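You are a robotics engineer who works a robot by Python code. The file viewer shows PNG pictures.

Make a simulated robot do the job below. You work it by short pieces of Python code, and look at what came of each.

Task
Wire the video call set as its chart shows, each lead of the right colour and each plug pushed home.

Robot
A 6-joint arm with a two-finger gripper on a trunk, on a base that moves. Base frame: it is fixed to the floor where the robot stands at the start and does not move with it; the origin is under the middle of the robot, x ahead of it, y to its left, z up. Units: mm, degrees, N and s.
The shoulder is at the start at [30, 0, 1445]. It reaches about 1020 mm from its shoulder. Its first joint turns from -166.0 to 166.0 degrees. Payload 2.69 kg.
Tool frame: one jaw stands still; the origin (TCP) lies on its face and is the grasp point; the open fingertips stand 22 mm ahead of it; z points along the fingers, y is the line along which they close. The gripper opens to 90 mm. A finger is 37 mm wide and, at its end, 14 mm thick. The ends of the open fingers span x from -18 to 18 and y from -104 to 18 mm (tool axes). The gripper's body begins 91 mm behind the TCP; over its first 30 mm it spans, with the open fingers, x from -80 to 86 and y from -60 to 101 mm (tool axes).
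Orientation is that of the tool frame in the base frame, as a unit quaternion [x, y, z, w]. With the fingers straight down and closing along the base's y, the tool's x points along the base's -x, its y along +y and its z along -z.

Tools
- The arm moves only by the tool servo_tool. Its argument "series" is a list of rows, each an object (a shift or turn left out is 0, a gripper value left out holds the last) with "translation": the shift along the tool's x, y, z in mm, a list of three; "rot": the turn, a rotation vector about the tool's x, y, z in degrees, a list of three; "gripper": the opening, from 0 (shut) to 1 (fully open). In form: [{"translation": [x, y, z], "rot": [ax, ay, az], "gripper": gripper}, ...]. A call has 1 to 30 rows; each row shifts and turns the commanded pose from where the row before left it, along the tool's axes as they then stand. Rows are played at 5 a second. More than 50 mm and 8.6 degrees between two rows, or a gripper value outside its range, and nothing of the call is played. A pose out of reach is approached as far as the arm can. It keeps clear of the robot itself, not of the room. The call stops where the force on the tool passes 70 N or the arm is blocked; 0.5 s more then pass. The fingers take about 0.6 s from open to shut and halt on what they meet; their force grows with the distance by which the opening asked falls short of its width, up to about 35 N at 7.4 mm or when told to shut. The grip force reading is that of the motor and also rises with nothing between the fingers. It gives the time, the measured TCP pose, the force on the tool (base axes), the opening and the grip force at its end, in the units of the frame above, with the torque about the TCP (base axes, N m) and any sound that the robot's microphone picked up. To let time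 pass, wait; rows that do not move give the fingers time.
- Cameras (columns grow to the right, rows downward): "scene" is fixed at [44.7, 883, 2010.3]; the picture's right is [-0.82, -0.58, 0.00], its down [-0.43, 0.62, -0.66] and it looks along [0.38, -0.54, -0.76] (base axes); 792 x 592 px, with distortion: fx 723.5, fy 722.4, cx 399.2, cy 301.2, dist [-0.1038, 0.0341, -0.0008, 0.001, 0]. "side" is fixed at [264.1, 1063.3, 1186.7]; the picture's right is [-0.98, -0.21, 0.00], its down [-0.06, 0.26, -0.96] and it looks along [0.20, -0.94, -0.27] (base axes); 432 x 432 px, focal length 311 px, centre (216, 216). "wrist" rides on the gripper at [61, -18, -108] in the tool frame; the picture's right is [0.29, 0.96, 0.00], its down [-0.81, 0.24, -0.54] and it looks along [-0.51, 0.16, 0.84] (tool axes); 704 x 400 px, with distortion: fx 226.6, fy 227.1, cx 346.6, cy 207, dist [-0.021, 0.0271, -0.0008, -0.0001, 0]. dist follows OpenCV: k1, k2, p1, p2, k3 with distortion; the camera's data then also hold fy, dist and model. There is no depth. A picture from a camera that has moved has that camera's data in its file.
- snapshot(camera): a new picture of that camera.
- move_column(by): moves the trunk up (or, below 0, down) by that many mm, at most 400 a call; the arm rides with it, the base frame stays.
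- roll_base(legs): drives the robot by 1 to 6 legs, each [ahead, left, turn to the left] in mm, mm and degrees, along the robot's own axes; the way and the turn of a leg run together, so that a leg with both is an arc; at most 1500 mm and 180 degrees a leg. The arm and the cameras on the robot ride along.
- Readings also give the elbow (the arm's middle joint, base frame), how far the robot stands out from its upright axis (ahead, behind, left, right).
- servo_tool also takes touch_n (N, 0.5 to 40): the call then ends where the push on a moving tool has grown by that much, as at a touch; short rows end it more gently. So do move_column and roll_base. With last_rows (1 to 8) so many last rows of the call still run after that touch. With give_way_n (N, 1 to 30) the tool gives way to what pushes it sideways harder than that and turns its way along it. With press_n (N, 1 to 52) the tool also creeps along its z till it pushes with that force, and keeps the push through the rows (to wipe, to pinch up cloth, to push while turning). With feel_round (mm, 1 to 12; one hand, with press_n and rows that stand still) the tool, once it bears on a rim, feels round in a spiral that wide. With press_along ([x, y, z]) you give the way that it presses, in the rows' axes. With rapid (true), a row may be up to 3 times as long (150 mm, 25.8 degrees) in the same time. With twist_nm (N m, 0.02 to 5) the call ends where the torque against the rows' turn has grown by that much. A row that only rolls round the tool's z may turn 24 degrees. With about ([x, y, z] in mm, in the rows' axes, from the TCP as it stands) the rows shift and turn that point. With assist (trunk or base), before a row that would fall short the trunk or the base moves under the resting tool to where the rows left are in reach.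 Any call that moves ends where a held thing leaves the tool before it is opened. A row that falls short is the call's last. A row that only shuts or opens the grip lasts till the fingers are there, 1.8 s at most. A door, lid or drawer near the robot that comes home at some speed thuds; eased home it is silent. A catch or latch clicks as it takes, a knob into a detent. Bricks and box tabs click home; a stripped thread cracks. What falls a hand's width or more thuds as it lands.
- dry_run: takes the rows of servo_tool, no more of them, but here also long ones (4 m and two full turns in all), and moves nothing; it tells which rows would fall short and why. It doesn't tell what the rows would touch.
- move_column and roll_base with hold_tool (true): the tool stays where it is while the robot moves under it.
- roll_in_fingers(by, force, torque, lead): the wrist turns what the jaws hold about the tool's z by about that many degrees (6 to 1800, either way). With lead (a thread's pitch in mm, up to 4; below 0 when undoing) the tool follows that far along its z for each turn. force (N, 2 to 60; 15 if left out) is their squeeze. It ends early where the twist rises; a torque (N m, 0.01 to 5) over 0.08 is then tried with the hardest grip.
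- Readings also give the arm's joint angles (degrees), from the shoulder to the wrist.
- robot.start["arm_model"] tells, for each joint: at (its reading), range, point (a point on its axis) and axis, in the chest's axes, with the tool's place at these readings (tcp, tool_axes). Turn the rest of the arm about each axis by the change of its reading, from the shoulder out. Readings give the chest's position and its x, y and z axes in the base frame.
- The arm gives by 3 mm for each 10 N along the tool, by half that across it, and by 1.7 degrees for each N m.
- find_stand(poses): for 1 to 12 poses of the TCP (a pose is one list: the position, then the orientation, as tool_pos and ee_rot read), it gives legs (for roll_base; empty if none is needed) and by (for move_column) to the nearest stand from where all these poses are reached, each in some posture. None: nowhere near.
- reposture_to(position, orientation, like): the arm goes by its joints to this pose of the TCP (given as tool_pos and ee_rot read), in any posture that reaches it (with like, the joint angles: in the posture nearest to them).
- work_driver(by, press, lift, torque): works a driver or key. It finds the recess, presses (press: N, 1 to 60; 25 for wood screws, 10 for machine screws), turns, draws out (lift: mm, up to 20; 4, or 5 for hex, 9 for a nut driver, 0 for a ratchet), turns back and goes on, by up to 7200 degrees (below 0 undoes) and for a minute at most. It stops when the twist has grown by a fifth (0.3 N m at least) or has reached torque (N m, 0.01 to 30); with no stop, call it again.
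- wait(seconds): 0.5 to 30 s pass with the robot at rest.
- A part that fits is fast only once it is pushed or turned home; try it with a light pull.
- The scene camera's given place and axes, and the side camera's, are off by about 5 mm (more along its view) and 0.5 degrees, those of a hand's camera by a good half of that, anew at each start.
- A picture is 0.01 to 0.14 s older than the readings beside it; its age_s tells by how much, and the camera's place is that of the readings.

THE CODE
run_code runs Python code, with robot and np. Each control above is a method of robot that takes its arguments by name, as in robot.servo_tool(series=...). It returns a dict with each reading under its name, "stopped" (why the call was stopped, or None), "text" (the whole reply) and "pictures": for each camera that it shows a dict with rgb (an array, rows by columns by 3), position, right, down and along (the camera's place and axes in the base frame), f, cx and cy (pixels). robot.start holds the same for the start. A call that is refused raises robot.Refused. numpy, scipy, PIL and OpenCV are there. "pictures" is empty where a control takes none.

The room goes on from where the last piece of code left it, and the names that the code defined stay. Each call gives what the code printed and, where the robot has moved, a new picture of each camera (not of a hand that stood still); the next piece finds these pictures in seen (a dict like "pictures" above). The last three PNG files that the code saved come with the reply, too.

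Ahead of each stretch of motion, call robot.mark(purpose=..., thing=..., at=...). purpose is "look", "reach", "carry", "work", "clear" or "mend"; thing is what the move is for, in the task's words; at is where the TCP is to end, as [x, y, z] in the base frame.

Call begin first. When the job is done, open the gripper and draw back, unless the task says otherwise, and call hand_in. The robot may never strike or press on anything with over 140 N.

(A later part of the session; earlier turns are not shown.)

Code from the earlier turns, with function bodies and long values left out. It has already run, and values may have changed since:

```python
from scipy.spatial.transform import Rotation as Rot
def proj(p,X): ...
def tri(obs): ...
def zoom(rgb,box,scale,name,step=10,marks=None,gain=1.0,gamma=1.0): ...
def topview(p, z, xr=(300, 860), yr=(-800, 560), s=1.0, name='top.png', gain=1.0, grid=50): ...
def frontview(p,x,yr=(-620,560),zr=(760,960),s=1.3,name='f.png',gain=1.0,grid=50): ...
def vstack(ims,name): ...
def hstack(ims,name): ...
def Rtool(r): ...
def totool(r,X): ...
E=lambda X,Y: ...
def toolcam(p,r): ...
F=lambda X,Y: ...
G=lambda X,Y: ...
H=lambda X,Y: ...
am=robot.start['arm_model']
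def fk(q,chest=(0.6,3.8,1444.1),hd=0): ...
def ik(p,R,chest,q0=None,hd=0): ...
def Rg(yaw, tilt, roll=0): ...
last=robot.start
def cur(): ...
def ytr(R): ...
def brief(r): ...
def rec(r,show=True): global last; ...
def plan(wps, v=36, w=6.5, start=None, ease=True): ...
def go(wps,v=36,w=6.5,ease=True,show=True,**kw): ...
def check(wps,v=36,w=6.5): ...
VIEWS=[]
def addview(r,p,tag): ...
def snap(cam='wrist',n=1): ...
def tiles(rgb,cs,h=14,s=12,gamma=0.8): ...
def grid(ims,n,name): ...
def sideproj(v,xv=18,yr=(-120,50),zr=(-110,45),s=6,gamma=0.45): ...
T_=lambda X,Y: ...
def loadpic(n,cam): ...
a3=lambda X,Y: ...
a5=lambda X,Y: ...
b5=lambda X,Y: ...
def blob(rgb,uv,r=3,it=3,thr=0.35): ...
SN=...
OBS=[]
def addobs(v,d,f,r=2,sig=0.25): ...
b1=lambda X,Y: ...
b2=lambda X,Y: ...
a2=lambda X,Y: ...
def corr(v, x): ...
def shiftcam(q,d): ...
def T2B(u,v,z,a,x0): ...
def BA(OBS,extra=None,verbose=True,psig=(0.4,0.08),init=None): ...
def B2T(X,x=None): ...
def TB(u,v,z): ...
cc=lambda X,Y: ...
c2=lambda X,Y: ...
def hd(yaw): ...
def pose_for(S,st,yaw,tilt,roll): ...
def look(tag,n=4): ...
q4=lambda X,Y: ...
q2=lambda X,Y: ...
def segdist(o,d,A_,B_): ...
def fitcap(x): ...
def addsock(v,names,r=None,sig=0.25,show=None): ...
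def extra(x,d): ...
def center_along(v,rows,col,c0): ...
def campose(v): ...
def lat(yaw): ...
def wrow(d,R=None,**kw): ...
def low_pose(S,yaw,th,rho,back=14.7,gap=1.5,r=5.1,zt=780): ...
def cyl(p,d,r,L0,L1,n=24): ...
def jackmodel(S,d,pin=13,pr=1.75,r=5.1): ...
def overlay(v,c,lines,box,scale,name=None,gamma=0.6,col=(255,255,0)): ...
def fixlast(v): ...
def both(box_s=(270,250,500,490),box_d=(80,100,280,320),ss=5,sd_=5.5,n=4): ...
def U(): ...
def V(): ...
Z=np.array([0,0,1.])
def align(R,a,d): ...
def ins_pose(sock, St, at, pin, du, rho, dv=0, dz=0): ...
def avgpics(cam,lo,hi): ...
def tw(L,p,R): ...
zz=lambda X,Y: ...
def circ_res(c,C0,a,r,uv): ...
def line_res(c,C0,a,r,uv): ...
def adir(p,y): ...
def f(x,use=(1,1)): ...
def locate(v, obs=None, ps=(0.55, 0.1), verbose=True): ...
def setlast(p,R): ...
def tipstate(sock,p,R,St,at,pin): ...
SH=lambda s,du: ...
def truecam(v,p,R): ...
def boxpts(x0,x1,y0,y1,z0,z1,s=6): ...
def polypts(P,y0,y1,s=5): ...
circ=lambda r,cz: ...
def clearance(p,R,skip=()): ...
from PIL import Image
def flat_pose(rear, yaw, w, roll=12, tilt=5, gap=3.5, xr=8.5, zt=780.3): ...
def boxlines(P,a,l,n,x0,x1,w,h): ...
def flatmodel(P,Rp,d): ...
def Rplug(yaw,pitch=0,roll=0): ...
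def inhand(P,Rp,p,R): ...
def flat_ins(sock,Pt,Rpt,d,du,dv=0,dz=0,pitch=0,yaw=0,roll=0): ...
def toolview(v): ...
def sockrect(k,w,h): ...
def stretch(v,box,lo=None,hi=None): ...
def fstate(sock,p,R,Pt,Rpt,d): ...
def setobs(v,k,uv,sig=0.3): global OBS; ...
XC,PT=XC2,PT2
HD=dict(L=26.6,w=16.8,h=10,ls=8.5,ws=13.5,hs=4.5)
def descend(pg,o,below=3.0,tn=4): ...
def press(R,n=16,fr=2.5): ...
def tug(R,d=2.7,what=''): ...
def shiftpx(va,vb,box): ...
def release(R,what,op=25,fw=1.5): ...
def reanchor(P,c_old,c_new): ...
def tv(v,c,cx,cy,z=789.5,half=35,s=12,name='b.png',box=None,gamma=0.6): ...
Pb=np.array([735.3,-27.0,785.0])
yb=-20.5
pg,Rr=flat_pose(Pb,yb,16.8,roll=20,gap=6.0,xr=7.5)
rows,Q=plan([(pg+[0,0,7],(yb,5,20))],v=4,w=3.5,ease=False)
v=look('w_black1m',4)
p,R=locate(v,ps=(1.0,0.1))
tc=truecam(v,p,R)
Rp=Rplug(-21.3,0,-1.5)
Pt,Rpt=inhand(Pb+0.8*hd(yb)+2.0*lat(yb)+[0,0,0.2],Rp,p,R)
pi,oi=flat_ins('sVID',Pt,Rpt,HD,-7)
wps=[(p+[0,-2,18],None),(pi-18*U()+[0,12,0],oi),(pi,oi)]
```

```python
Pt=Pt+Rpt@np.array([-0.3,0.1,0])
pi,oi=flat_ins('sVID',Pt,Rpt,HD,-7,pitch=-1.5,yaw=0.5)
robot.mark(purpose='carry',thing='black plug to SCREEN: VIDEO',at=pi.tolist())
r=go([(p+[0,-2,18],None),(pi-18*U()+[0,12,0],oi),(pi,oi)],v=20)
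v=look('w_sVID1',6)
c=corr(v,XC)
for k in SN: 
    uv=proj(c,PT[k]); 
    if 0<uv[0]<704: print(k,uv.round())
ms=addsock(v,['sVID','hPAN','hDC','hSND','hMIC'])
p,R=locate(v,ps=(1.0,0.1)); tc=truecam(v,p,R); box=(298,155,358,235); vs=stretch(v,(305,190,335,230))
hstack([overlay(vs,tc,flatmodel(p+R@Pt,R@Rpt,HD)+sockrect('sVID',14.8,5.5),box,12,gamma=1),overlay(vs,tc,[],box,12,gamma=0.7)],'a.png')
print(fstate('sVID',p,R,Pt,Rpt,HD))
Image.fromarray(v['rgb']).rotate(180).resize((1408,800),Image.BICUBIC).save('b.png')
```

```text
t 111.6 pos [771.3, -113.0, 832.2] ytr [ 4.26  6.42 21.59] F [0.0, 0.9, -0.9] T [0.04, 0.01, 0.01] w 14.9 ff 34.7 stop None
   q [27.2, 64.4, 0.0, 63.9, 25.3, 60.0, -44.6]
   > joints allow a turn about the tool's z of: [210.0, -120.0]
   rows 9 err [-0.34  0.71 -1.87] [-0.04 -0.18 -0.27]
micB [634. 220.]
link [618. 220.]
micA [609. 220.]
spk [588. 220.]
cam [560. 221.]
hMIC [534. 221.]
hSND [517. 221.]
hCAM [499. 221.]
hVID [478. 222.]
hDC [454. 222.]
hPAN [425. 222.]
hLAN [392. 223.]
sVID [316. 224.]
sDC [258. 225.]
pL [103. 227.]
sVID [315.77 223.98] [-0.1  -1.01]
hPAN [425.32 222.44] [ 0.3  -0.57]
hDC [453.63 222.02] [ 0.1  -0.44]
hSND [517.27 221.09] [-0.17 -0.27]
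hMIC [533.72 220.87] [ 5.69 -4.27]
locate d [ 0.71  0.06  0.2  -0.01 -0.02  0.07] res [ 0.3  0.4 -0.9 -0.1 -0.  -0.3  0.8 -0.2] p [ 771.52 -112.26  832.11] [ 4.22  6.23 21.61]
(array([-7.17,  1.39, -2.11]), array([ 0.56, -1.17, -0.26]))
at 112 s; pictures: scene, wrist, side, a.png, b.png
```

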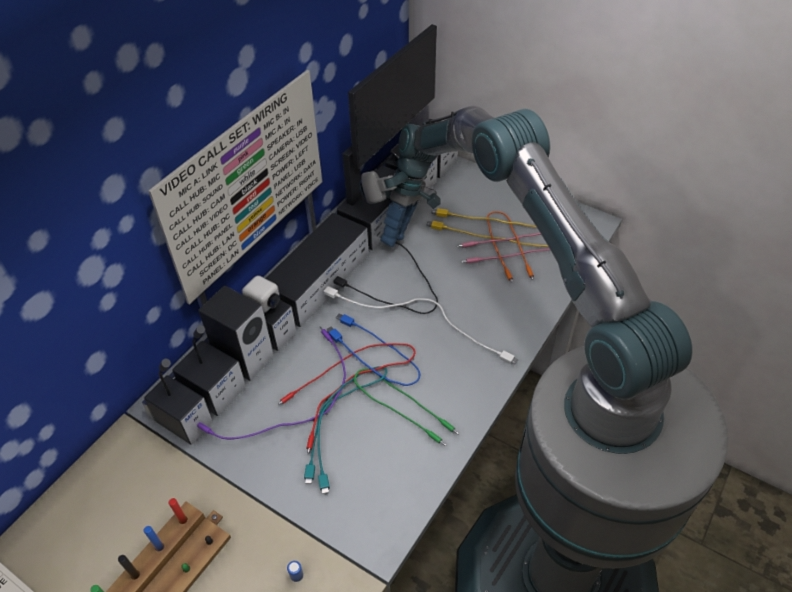

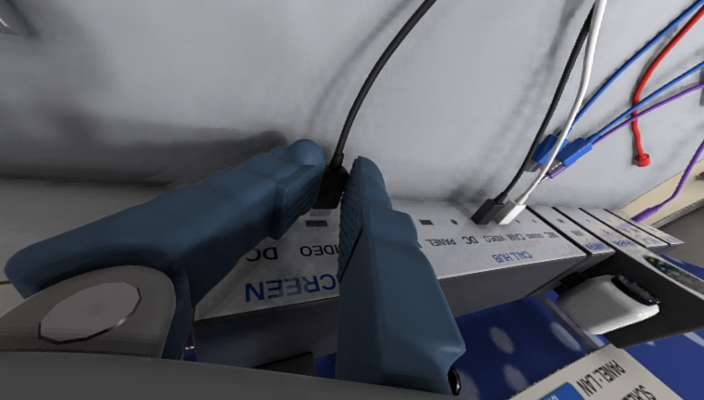

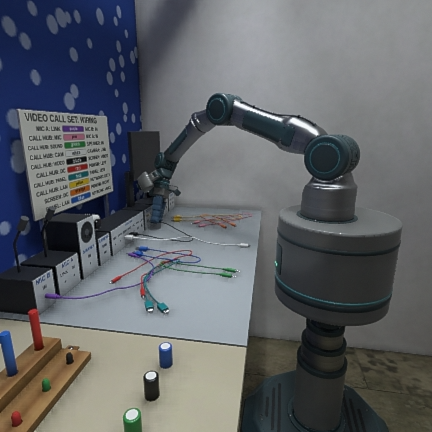

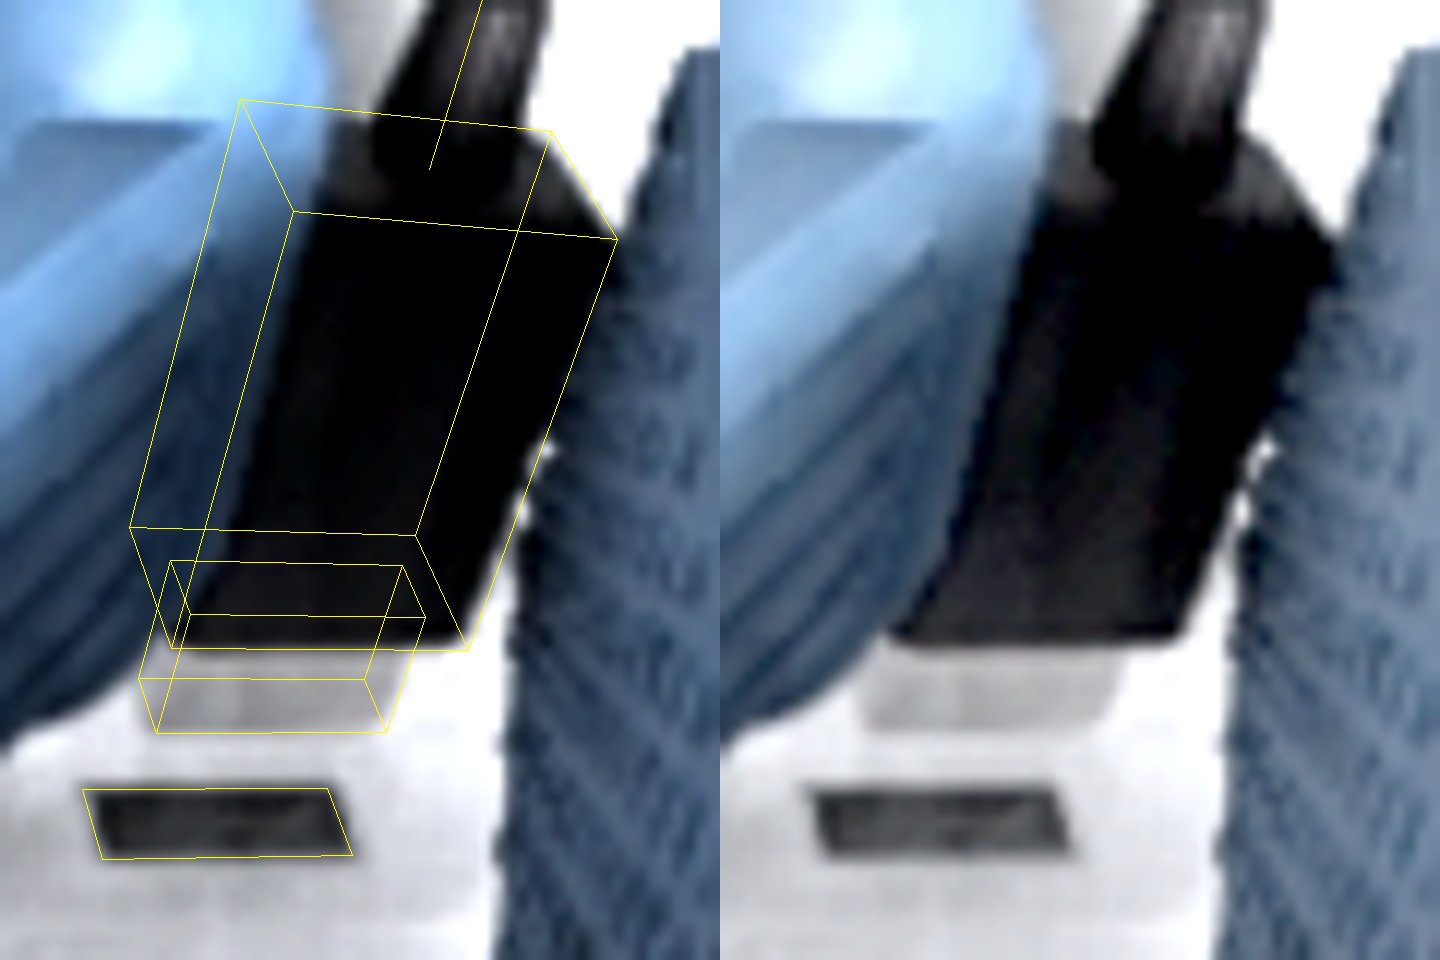

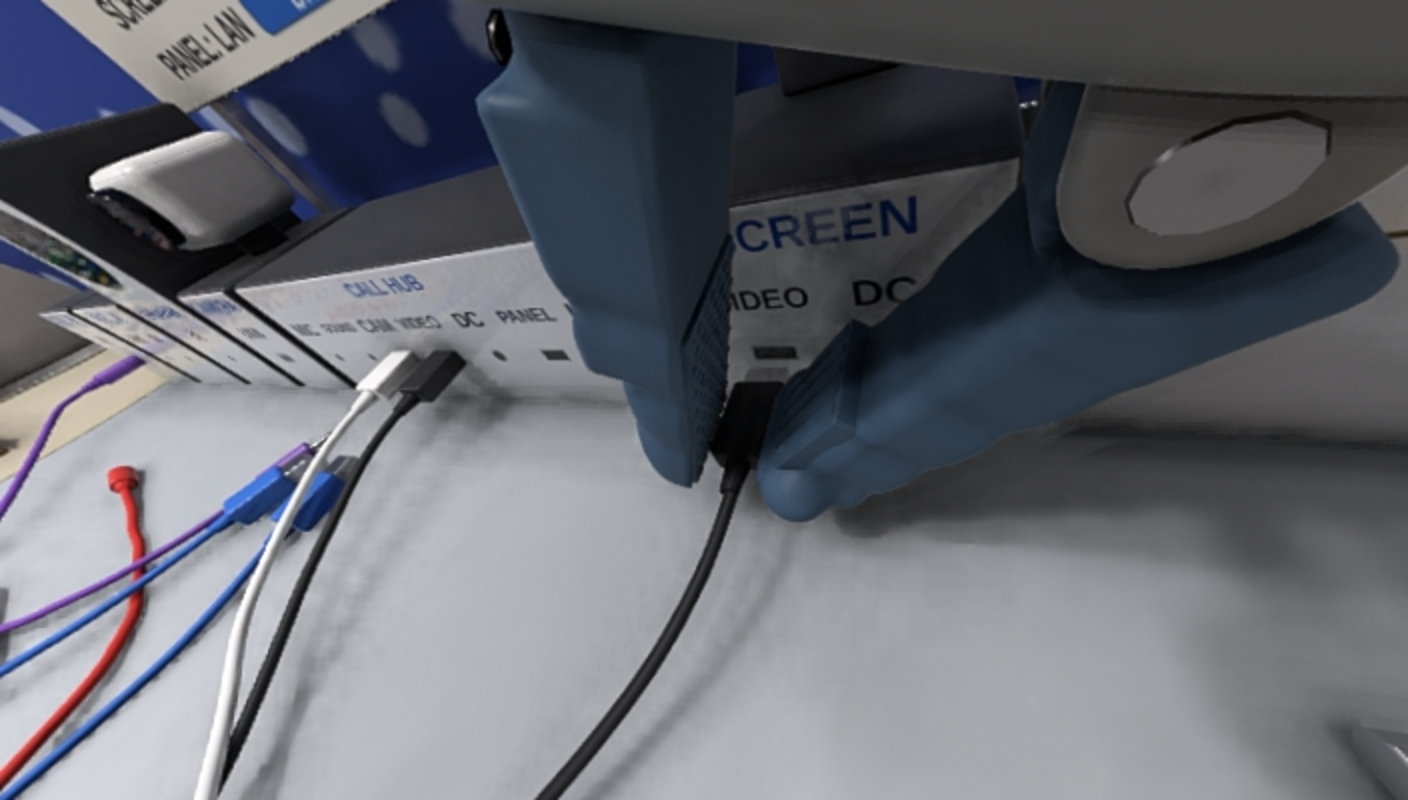

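```python
def insert(sock,p,R,t,what,n=16,fr=2.5,depth=8,pre=-2.5):
    setlast(p,R)
    robot.mark(purpose='work',thing='push '+what,at=(p+(depth-t[0])*U()-t[1]*V()-t[2]*Z).tolist())
    r=rec(robot.servo_tool(series=[wrow((pre-t[0])*U()-t[1]*V()-t[2]*Z,R)]))
    return press(R,n,fr)
t,_=fstate('sVID',p,R,Pt,Rpt,HD)
r=insert('sVID',p,R,t,'black plug into SCREEN: VIDEO')
v=look('w_sVID2',4)
ms=addsock(v,['hPAN','hDC']); 
zoom(v['rgb'],(280,140,380,260),8,'a.png',gamma=0.6)
p,R=locate(v,ps=(1.0,0.1)); print(fstate('sVID',p,R,Pt,Rpt,HD))
if 'snap' in r['text']:
    setlast(p,R); r=tug(R,2.6,'black plug in SCREEN: VIDEO'); v2=look('w_sVID3',4); print('text shift',shiftpx(v,v2,(296,222,336,246)))
```

```text
t 112.0 pos [776.7, -113.0, 835.2] ytr [ 4.26  6.42 21.59] F [0.1, -0.4, -0.7] T [0.0, -0.02, 0.01] w 14.9 ff 35.3 stop None
   q [27.1, 64.9, 0.0, 62.3, 25.1, 60.9, -44.0]
   > joints allow a turn about the tool's z of: [210.0, -120.0]
t 116.4 pos [789.3, -112.8, 835.8] ytr [ 1.96  1.57 23.16] F [-4.3, -1.6, 0.7] T [-0.01, 0.01, 0.01] w 14.9 ff 34.7 stop stopped in row 10: it sank and bears again, or is held from two sides; the commanded pose is now the measured one
   q [26.3, 69.5, 0.0, 52.2, 22.5, 69.5, -38.0]
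   > mean force: [-8.6, -0.26, 0.89]
   > joints allow a turn about the tool's z of: [210.0, -130.0]
   > the tool went since the first touch: [8.3, 0.3, 1.9]
   > heard: snap
   > stopped in row 10: it sank and bears again, or is held from two sides; the commanded pose is now the measured one
hPAN [432.48 205.26] [ 0.37 -0.49]
hDC [460.49 205.41] [ 0.32 -0.42]
locate d [ 0.4  -0.17  0.08 -0.   -0.01 -0.01] res [-0.1  0.1  0.1 -0. ] p [ 788.22 -113.28  836.43] [ 1.99  1.61 22.98]
(array([ 7.88, -0.11, -0.08]), array([0.11, 3.12, 1.09]))
t 117.5 pos [789.0, -112.7, 835.6] ytr [ 2.22  2.32 22.92] F [5.4, -0.9, -0.8] T [0.0, -0.12, 0.0] w 14.9 ff 34.8 stop None
   q [26.4, 68.6, 0.0, 53.9, 23.0, 68.1, -38.8]
   > mean force: [4.19, -1.46, -0.06]
   > joints allow a turn about the tool's z of: [210.0, -130.0]
text shift [-0.3   0.37]
at 118 s; pictures: scene, wrist, side, a.png
```

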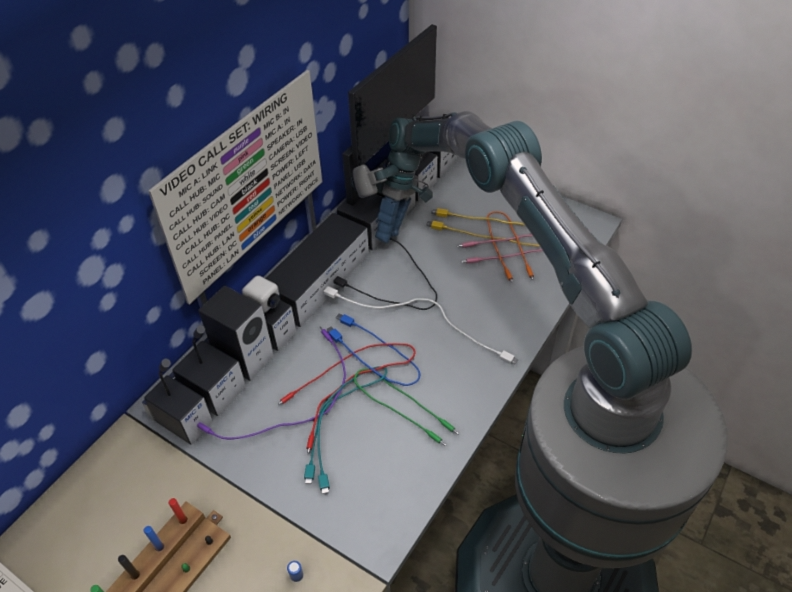

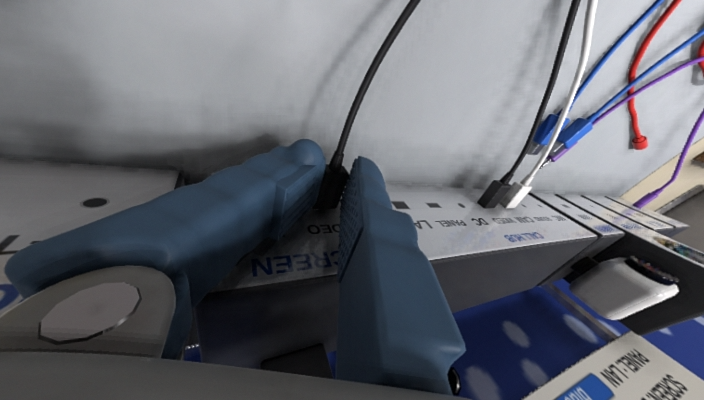

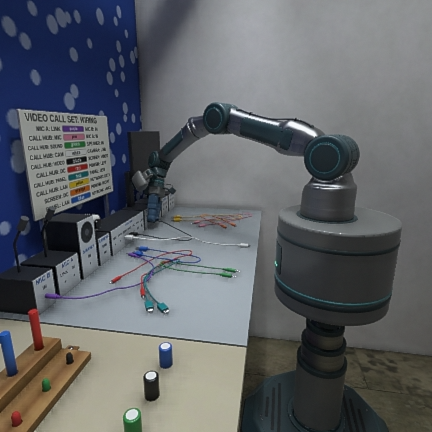

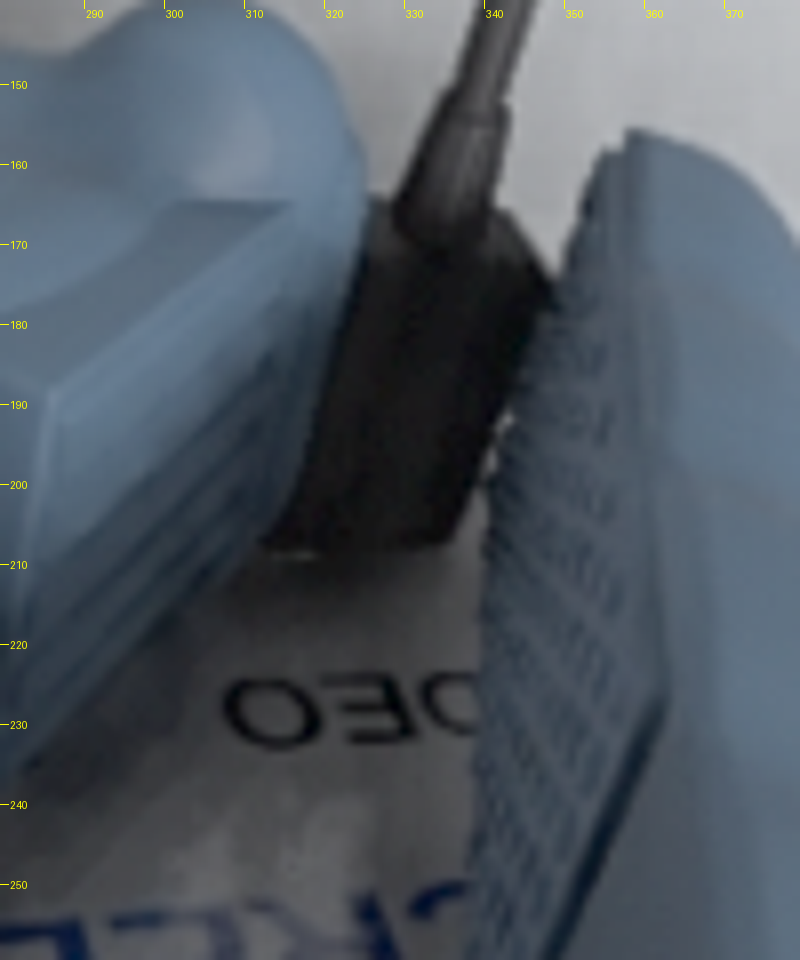

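```python
print(clearance(p,R))
rr,ps=snap('scene',8); ps['tag']='scene'; cs=corr(ps,XC)
topview(cs,783,xr=(300,830),yr=(-560,560),s=1.6,name='a.png',grid=50)
zoom(ps['rgb'],(270,300,480,500),7,'b.png',step=20,gamma=0.9)
for w in VIEWS: print(w['tag'],end=' ')
```

```text
[(np.float64(3.0), 'finger', 'boxes'), (np.float64(5.2), 'grey', 'post'), (np.float64(6.9), 'grey', 'screen')]
start over low rolled pre_p2 touch_p2 grip_p2 lift_p2 touch2_p2 grip2_p2 lift2_p2 up_p2 pre3_p2 touch3_p2 grip3_p2 lift3_p2 high_p2 pre_micB pre2_micB in_micB in2_micB in3_micB open_micB deep_micB home_micB tug_micB w_white1 w_white1b w_white1c w_white1d w_white1e w_hCAM1 w_hCAM1b w_hCAM2 w_hCAM3 w_hCAM4 w_hCAM5 w_hCAM6 w_black2 w_black2g w_hVID1 w_hVID2 w_hVID3 w_black1 w_black1g w_black1h w_black1i w_black1j w_black1k w_black1l w_black1m w_sVID1 w_sVID2 w_sVID3
at 118 s; pictures: a.png, b.png
```

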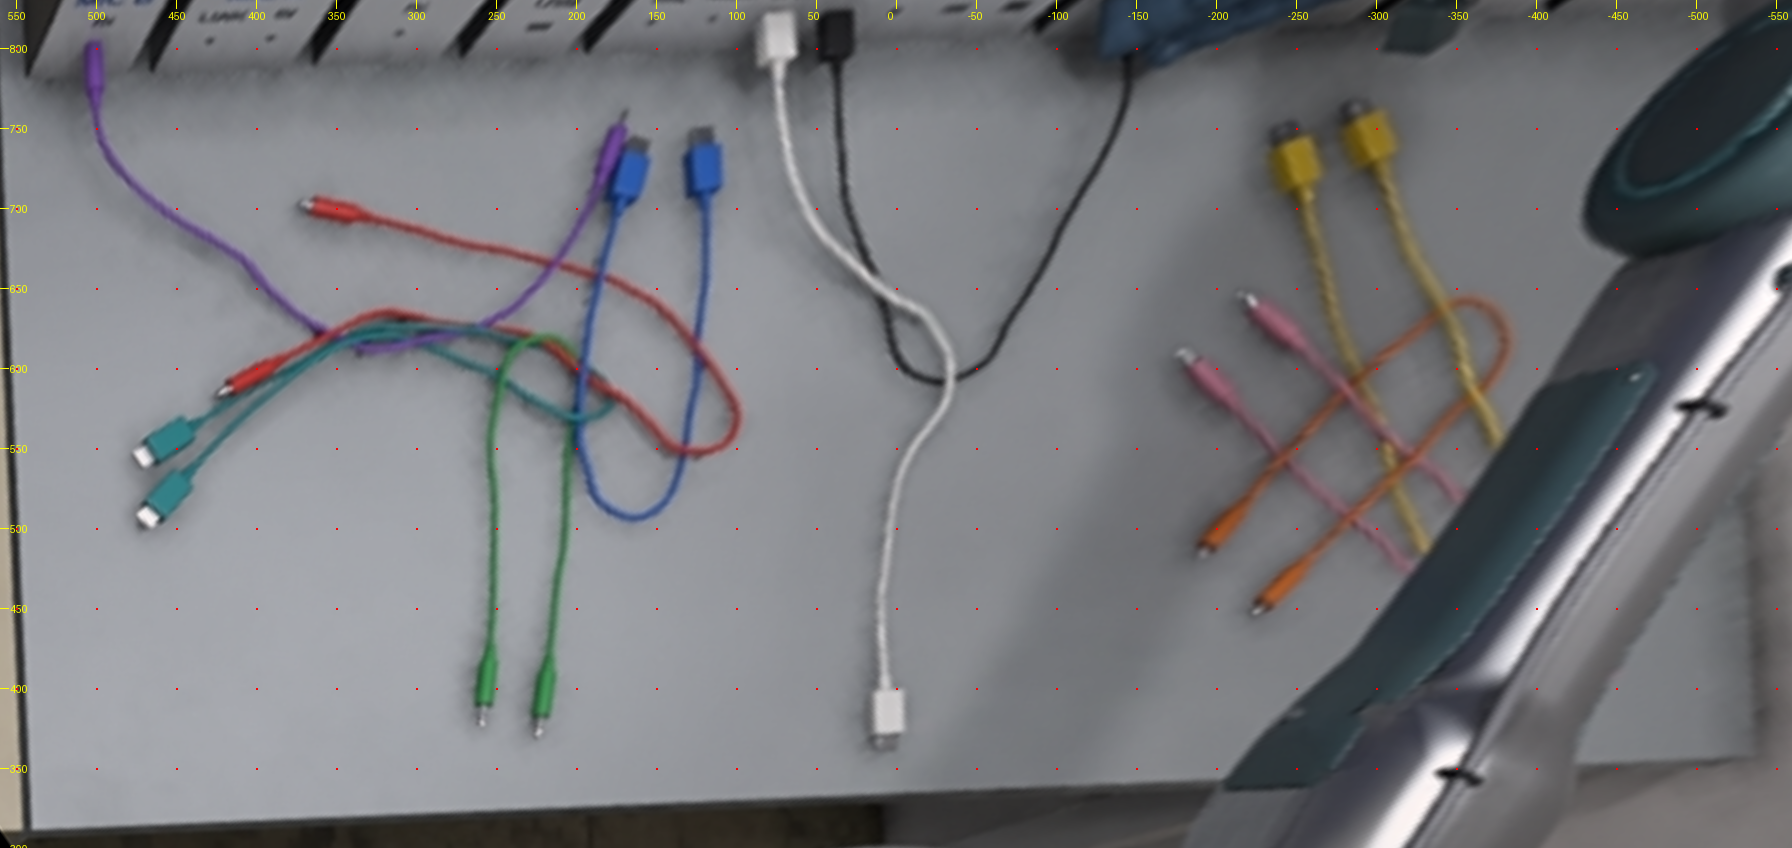

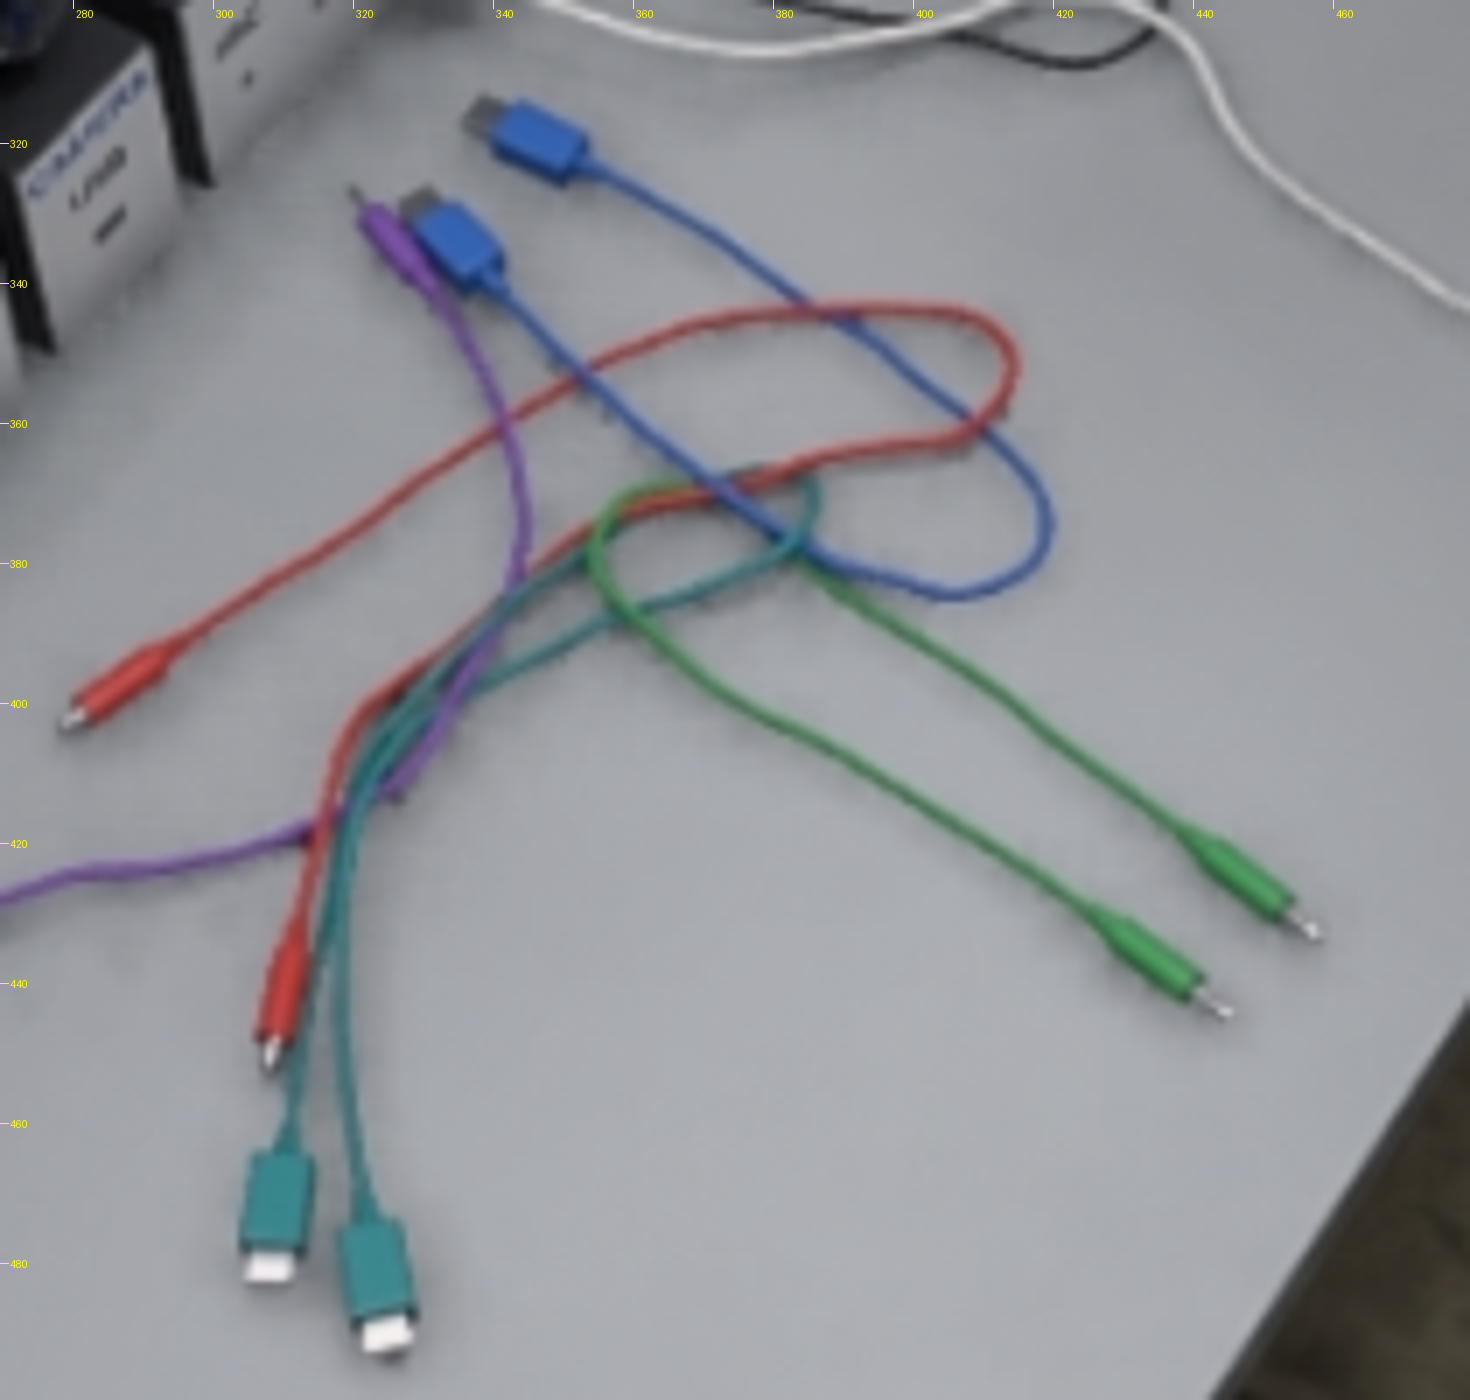

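```python
print([ (o[0].get('tag'),o[1]) for o in OBS if o[0].get('tag')=='scene'][:3])
sc0=[o[0] for o in OBS if o[0].get('tag')=='scene'][0]
zoom(sc0['rgb'],(420,190,610,300),8,'a.png',step=20,gamma=0.9)
vo=[w for w in VIEWS if w['tag']=='over'][0]; vs0=[w for w in VIEWS if w['tag']=='start'][0]
topview(corr(vo,XC),783,xr=(360,790),yr=(-500,-150),s=2.6,name='b.png',grid=50)
topview(corr(vs0,XC),783,xr=(360,790),yr=(-500,-150),s=2.6,name='c.png',grid=50)
```

```text
[('scene', 'micB'), ('scene', 'link'), ('scene', 'micA')]
at 118 s; pictures: a.png, b.png, c.png
```

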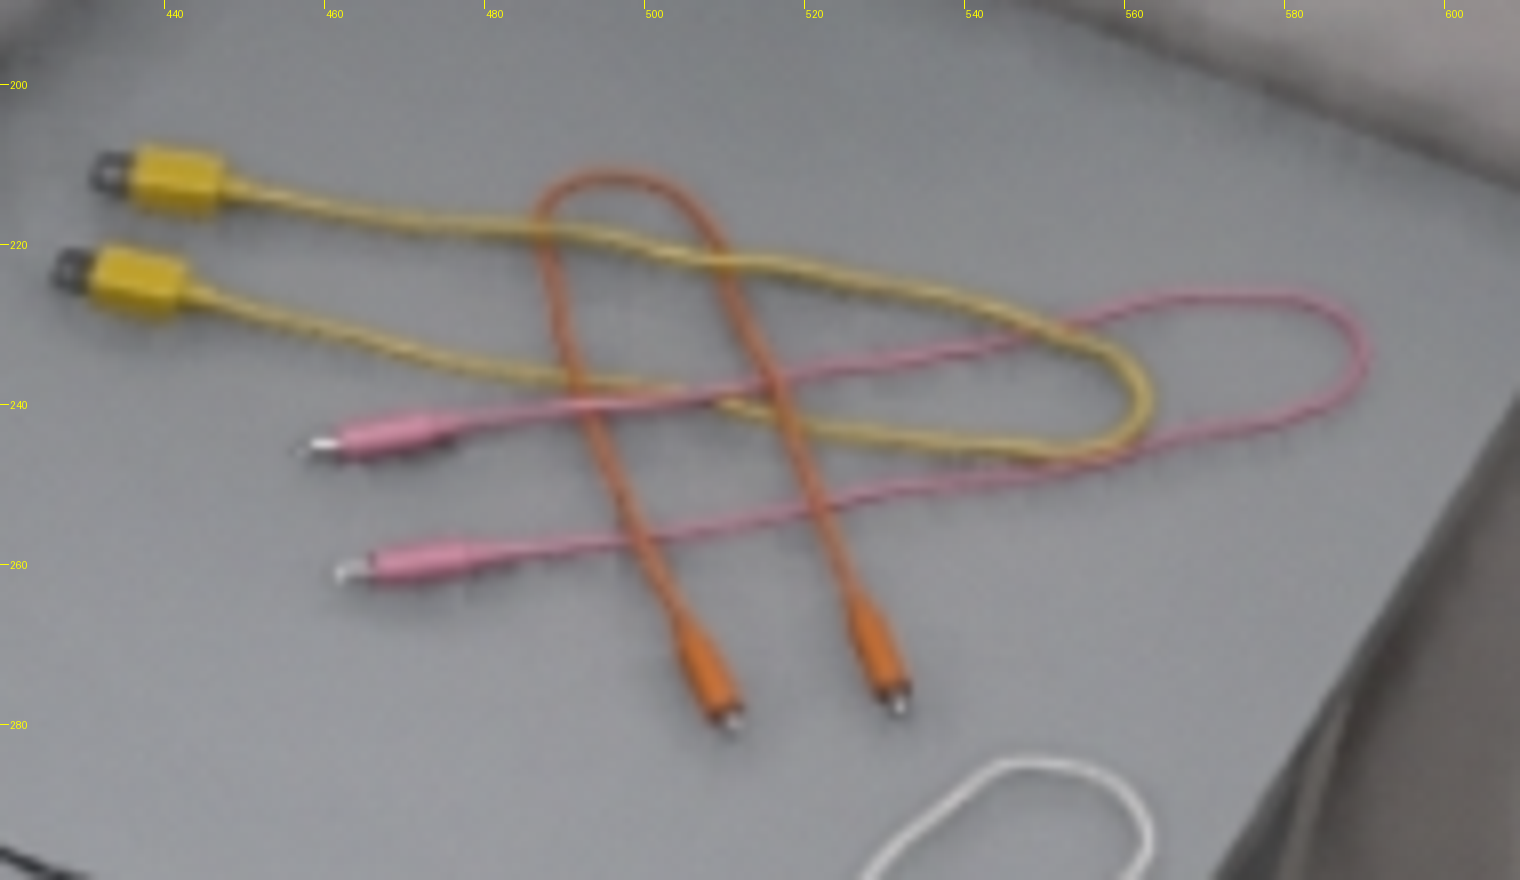

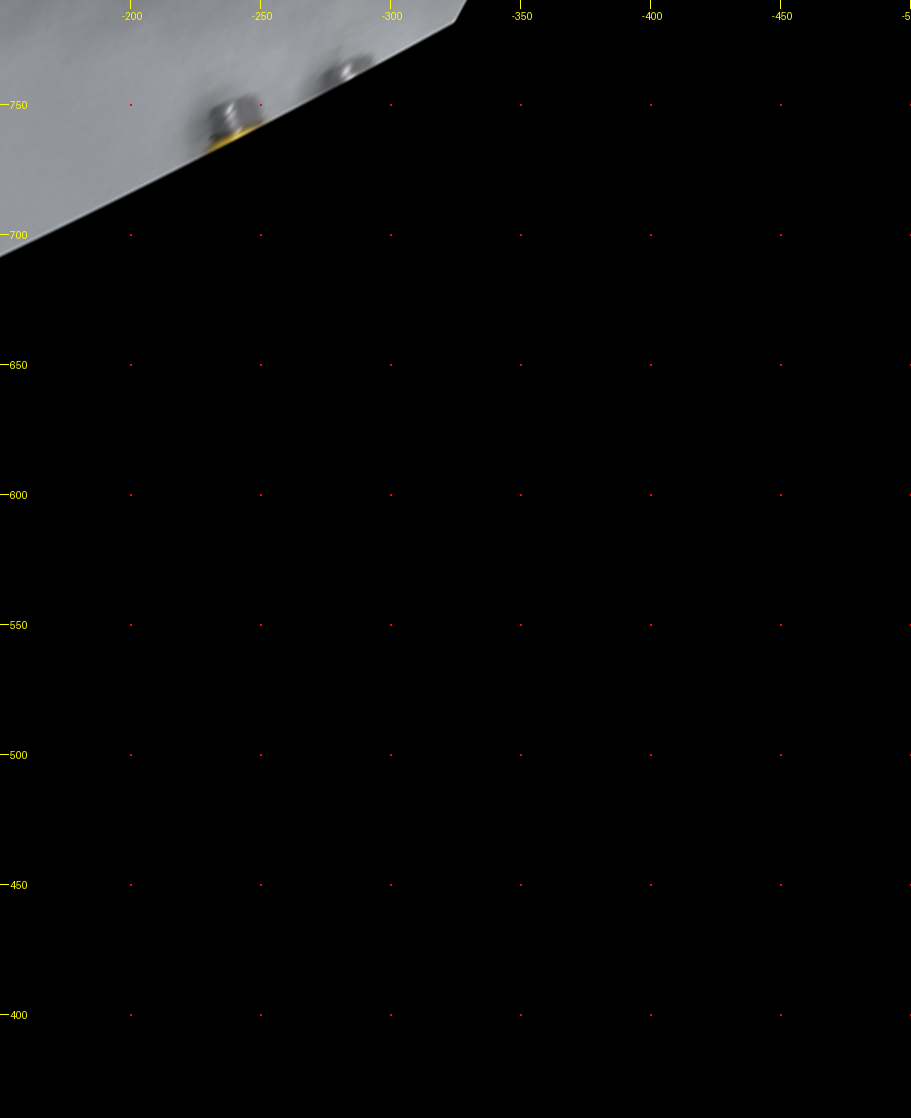

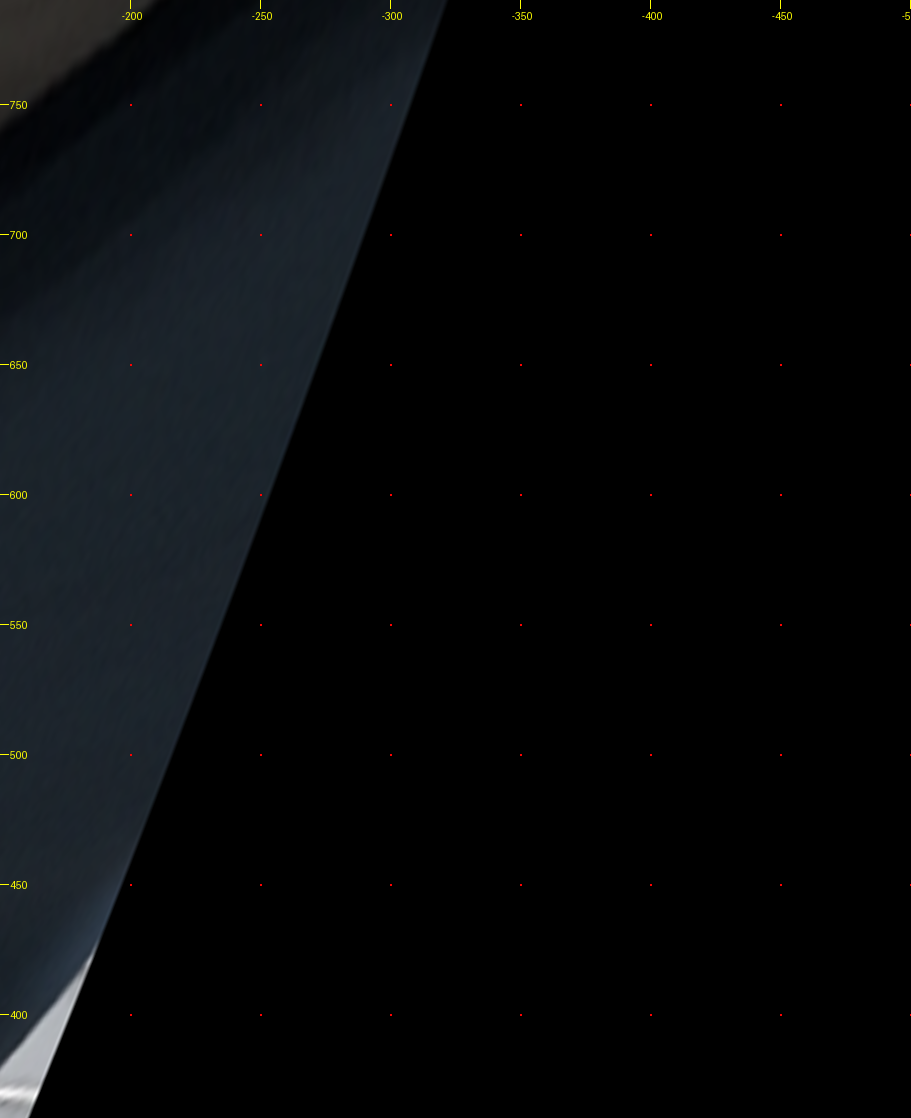

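```python
def VW(tag): return [w for w in VIEWS if w['tag']==tag][-1]
def TC(v,ps=(1.0,0.1)):
    p,R=locate(v,ps=ps,verbose=False); return truecam(v,p,R)
va=VW('w_hCAM1b'); vb=VW('w_hCAM6'); vc=VW('w_black1m')
i1=topview(TC(va),785.5,xr=(640,770),yr=(100,230),s=6.5,name=None,grid=10)
i2=topview(TC(vc),785.5,xr=(640,770),yr=(100,230),s=6.5,name=None,grid=10)
hstack([i1,i2],'a.png')
RJ=dict(L=27,w=15,h=13,ls=11,ws=11.7,hs=8)
Pb2=np.array([690,186,786.8]); Pb1=np.array([702.5,124,786.8])
overlay(va,TC(va),flatmodel(Pb2,Rplug(-12),RJ)+flatmodel(Pb1,Rplug(0),RJ),(355,60,495,190),8,'b.png',gamma=0.8)
print(am['range'])
```

```text
[[-164.0, 164.0], [-84.0, 118.0], [0.0, 0.0], [2.0, 147.0], [-164.0, 164.0], [-115.0, 115.0], [-172.0, 172.0]]
at 118 s; pictures: a.png, b.png
```

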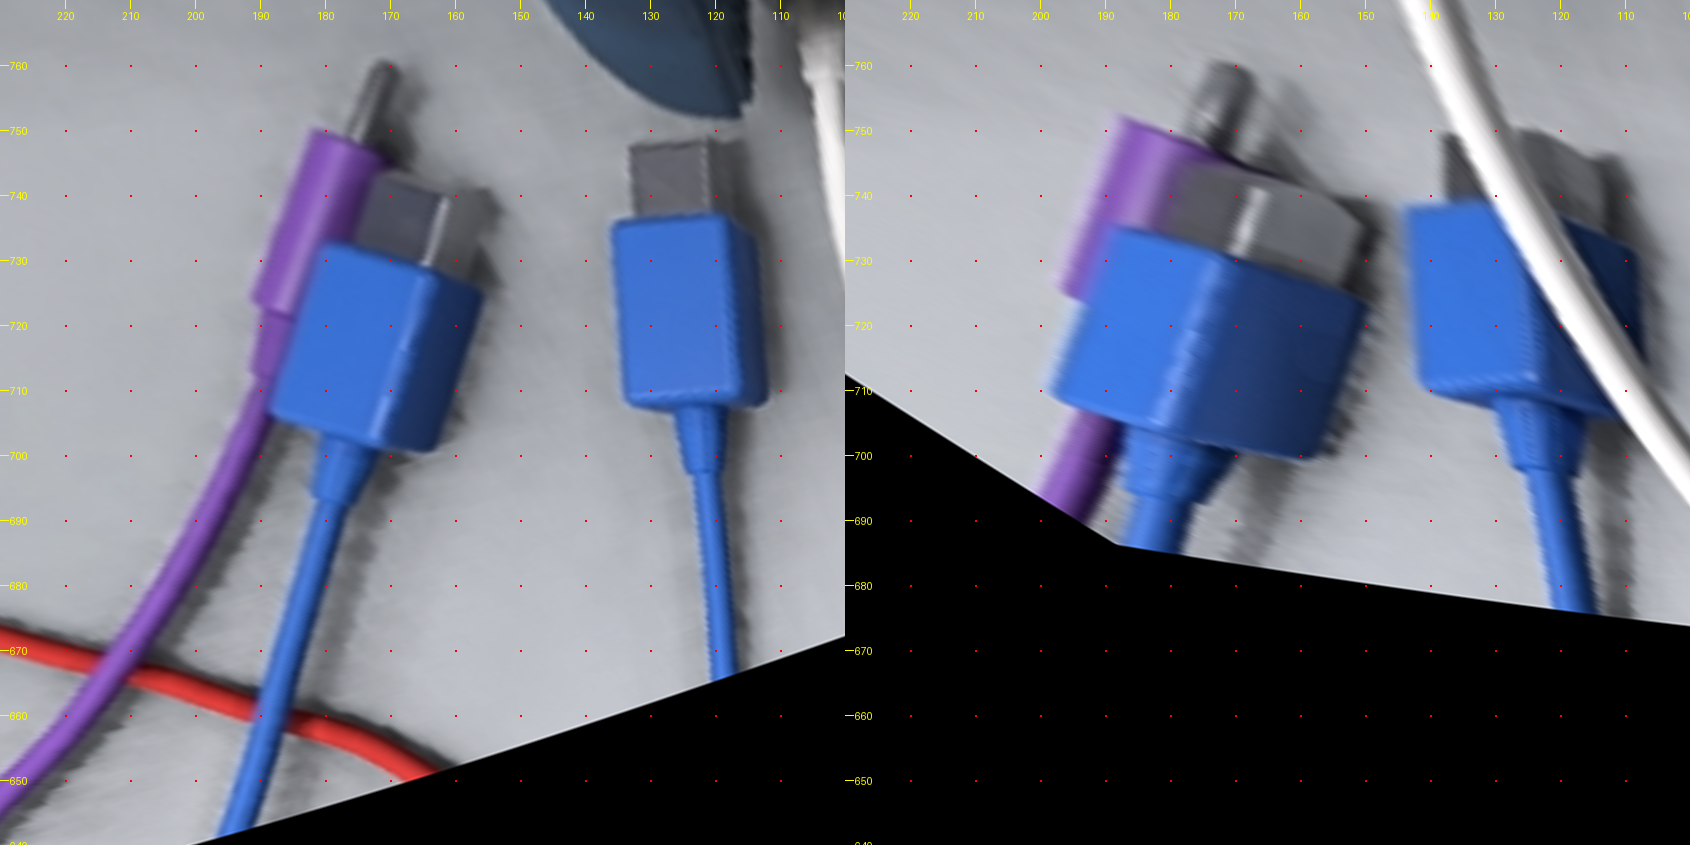

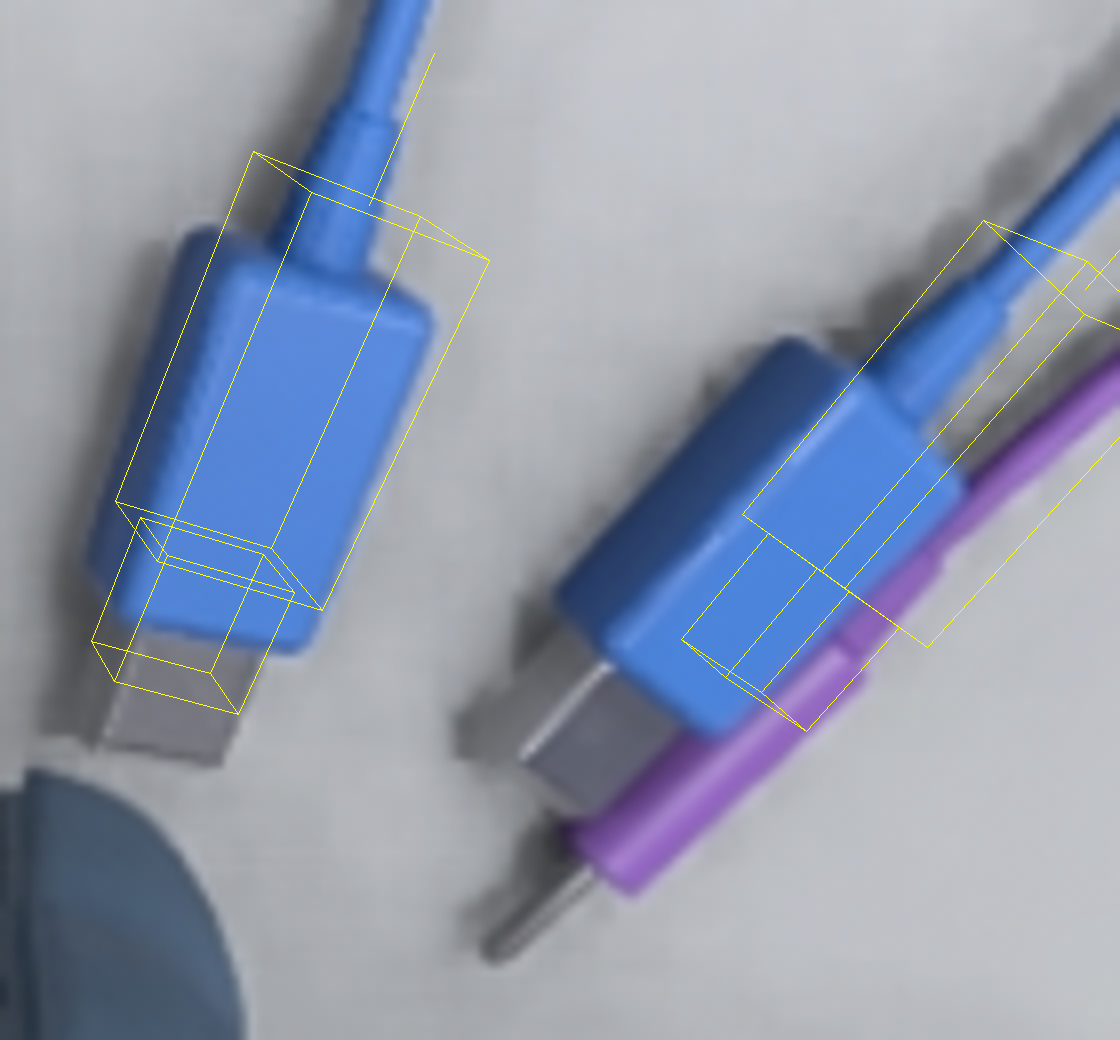

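```python
ca,cc=TC(va),TC(vc)
def tv2px(c,X,Y,x1,y1,s,z): return proj(c,[x1-Y/s,y1-X/s,z])
def T2(a,b): return tri([(ca,tv2px(ca,*a,770,230,6.5,785.5)),(cc,tv2px(cc,b[0]-845,b[1],770,230,6.5,785.5))])
print('b2 top rear left',T2((268,411),(1050,396)))
print('b2 top front left',T2((323,240),(1115,224)))
print('b2 top front right',T2((436,270),(1228,258)))
print('b2 bottom front right',T2((484,292),(1368,302)))
print('b2 bottom rear right',T2((432,452),(1318,461)))
print('shell top right',T2((444,196),(1262,188)))
print('shell bottom right',T2((487,220),(1365,225)))
print('P1 tip',T2((386,66),(1228,70)))
```

```text
b2 top rear left (array([705.94, 182.16, 792.66]), [array([ 0.1, -0.1]), array([-0.1,  0.1])])
b2 top front left (array([731.26, 174.94, 791.7 ]), [array([-0.,  0.]), array([ 0., -0.])])
b2 top front right (array([726.55, 158.33, 791.78]), [array([ 0.3, -0.3]), array([-0.4,  0.4])])
b2 bottom front right (array([726.45, 159.12, 780.26]), [array([-0.1,  0.1]), array([ 0.1, -0.2])])
b2 bottom rear right (array([700.9 , 167.56, 780.07]), [array([-0.1,  0.1]), array([ 0.2, -0.2])])
shell top right (array([738.65, 159.26, 788.84]), [array([ 0., -0.]), array([-0. ,  0.1])])
shell bottom right (array([737.93, 157.94, 781.19]), [array([-0.4,  0.5]), array([ 0.4, -0.6])])
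P1 tip (array([759.3 , 170.39, 785.86]), [array([ 0.3, -0.4]), array([-0.3,  0.5])])
at 118 s; pictures: none, as the robot has not moved
```

```python
RJ=dict(L=27,w=17,h=12,ls=12,ws=11.5,hs=8)
yb=-19
Rl=Rg(yb,57.5,12); Fc=np.array([15.4,1.5,22])
pb=np.array([716,170,792.3])-Rl@Fc; print(pb,clearance(pb,Rl))
ch=last['chest position']
qb,e=ik(pb+[-15,0,70],Rl,ch,[-10,20,0,130,20,-30,-20]); print(qb,e)
p,R=cur(); p2=p+[-70,10,75]; R2=Rg(2,15,15)
qa,e=ik(p2,R2,ch,last['joint angles']); print(qa,e)
for s_ in np.linspace(0,1,9):
    a_,b_,_=fk(qa+(qb-qa)*s_,ch); print(a_.round(),ytr(b_).round(),clearance(a_,b_)[0])
```

```text
[704.12 167.08 816.25] [(np.float64(21.0), 'cam', 'table'), (np.float64(23.5), 'finger', 'table'), (np.float64(51.8), 'body', 'table')]
[-14.59  43.63   0.   132.23  27.28 -54.59  11.91] 2.487922547159774e-13
[ 27.53  44.6    0.    91.85  31.24  41.72 -50.8 ] 5.006735471788791e-13
[ 719. -103.  911.] [ 2. 15. 15.] (np.float64(98.4), 'finger', 'boxes')
[731. -69. 885.] [-4. 16. 10.] (np.float64(82.9), 'finger', 'boxes')
[738. -36. 865.] [-8. 19.  6.] (np.float64(65.9), 'finger', 'boxes')
[740.  -2. 852.] [-13.  24.   3.] (np.float64(57.9), 'finger', 'boxes')
[738.  31. 846.] [-16.  30.   2.] (np.float64(58.5), 'finger', 'boxes')
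[732.  64. 847.] [-19.  36.   2.] (np.float64(65.9), 'finger', 'boxes')
[722.  98. 854.] [-21.  43.   4.] (np.float64(78.4), 'finger', 'table')
[708. 132. 867.] [-21.  50.   7.] (np.float64(83.8), 'finger', 'table')
[689. 167. 886.] [-19.  57.  12.] (np.float64(91.0), 'cam', 'table')
at 118 s; pictures: none, as the robot has not moved
```

```python
p,R=cur()
r=release(R,'black plug in SCREEN: VIDEO',op=22)
p,R=cur()
r=go([(p+[-6,-1,20],None),(p+[-45,5,65],(2,9,19),15),(p+[-85,30,110],(2,18,14))],v=32)
robot.mark(purpose='reach',thing='blue plug that blocks the purple plug',at=pb.tolist())
tgt=pb+[-15,0,85]
qb,e=ik(tgt,Rl,ch,[-10,20,0,130,20,-30,-20])
r=rec(robot.reposture_to(position=tgt.tolist(),orientation=Rot.from_matrix(Rl).as_quat().tolist(),like=qb.tolist()))
v=look('w_b2a',4)
c=corr(v,XC)
topview(c,786,xr=(620,780),yr=(90,250),s=5.5,name='a.png',grid=10)
```

```text
t 118.2 pos [787.1, -111.9, 835.6] ytr [ 2.02  1.93 22.7 ] F [-0.5, -0.3, -0.7] T [0.01, -0.01, -0.03] w 21.7 ff 0.1 stop None
   q [26.3, 68.7, 0.0, 53.9, 22.6, 68.2, -38.4]
   > joints allow a turn about the tool's z of: [210.0, -130.0]
t 120.0 pos [703.0, -82.8, 945.9] ytr [ 2.09 17.87 13.97] F [0.7, 0.1, -0.4] T [0.0, 0.02, -0.02] w 15.0 ff 0.1 stop None
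   q [27.3, 37.9, 0.0, 98.5, 34.0, 39.0, -53.1]
   > joints allow a turn about the tool's z of: [220.0, -120.0]
   rows 7 err [ 0.9 -0.9  0.3] [ 0.09 -0.13 -0.03]
t 123.4 pos [688.4, 166.9, 901.0] ytr [-18.99  57.4   11.91] F [0.6, -0.4, -0.4] T [-0.01, -0.04, -0.01] w 15.0 ff 0.1 stop None
   q [-13.2, 41.0, 0.0, 133.0, 26.5, -52.8, 11.0]
at 123 s; pictures: scene, wrist, side, a.png
```

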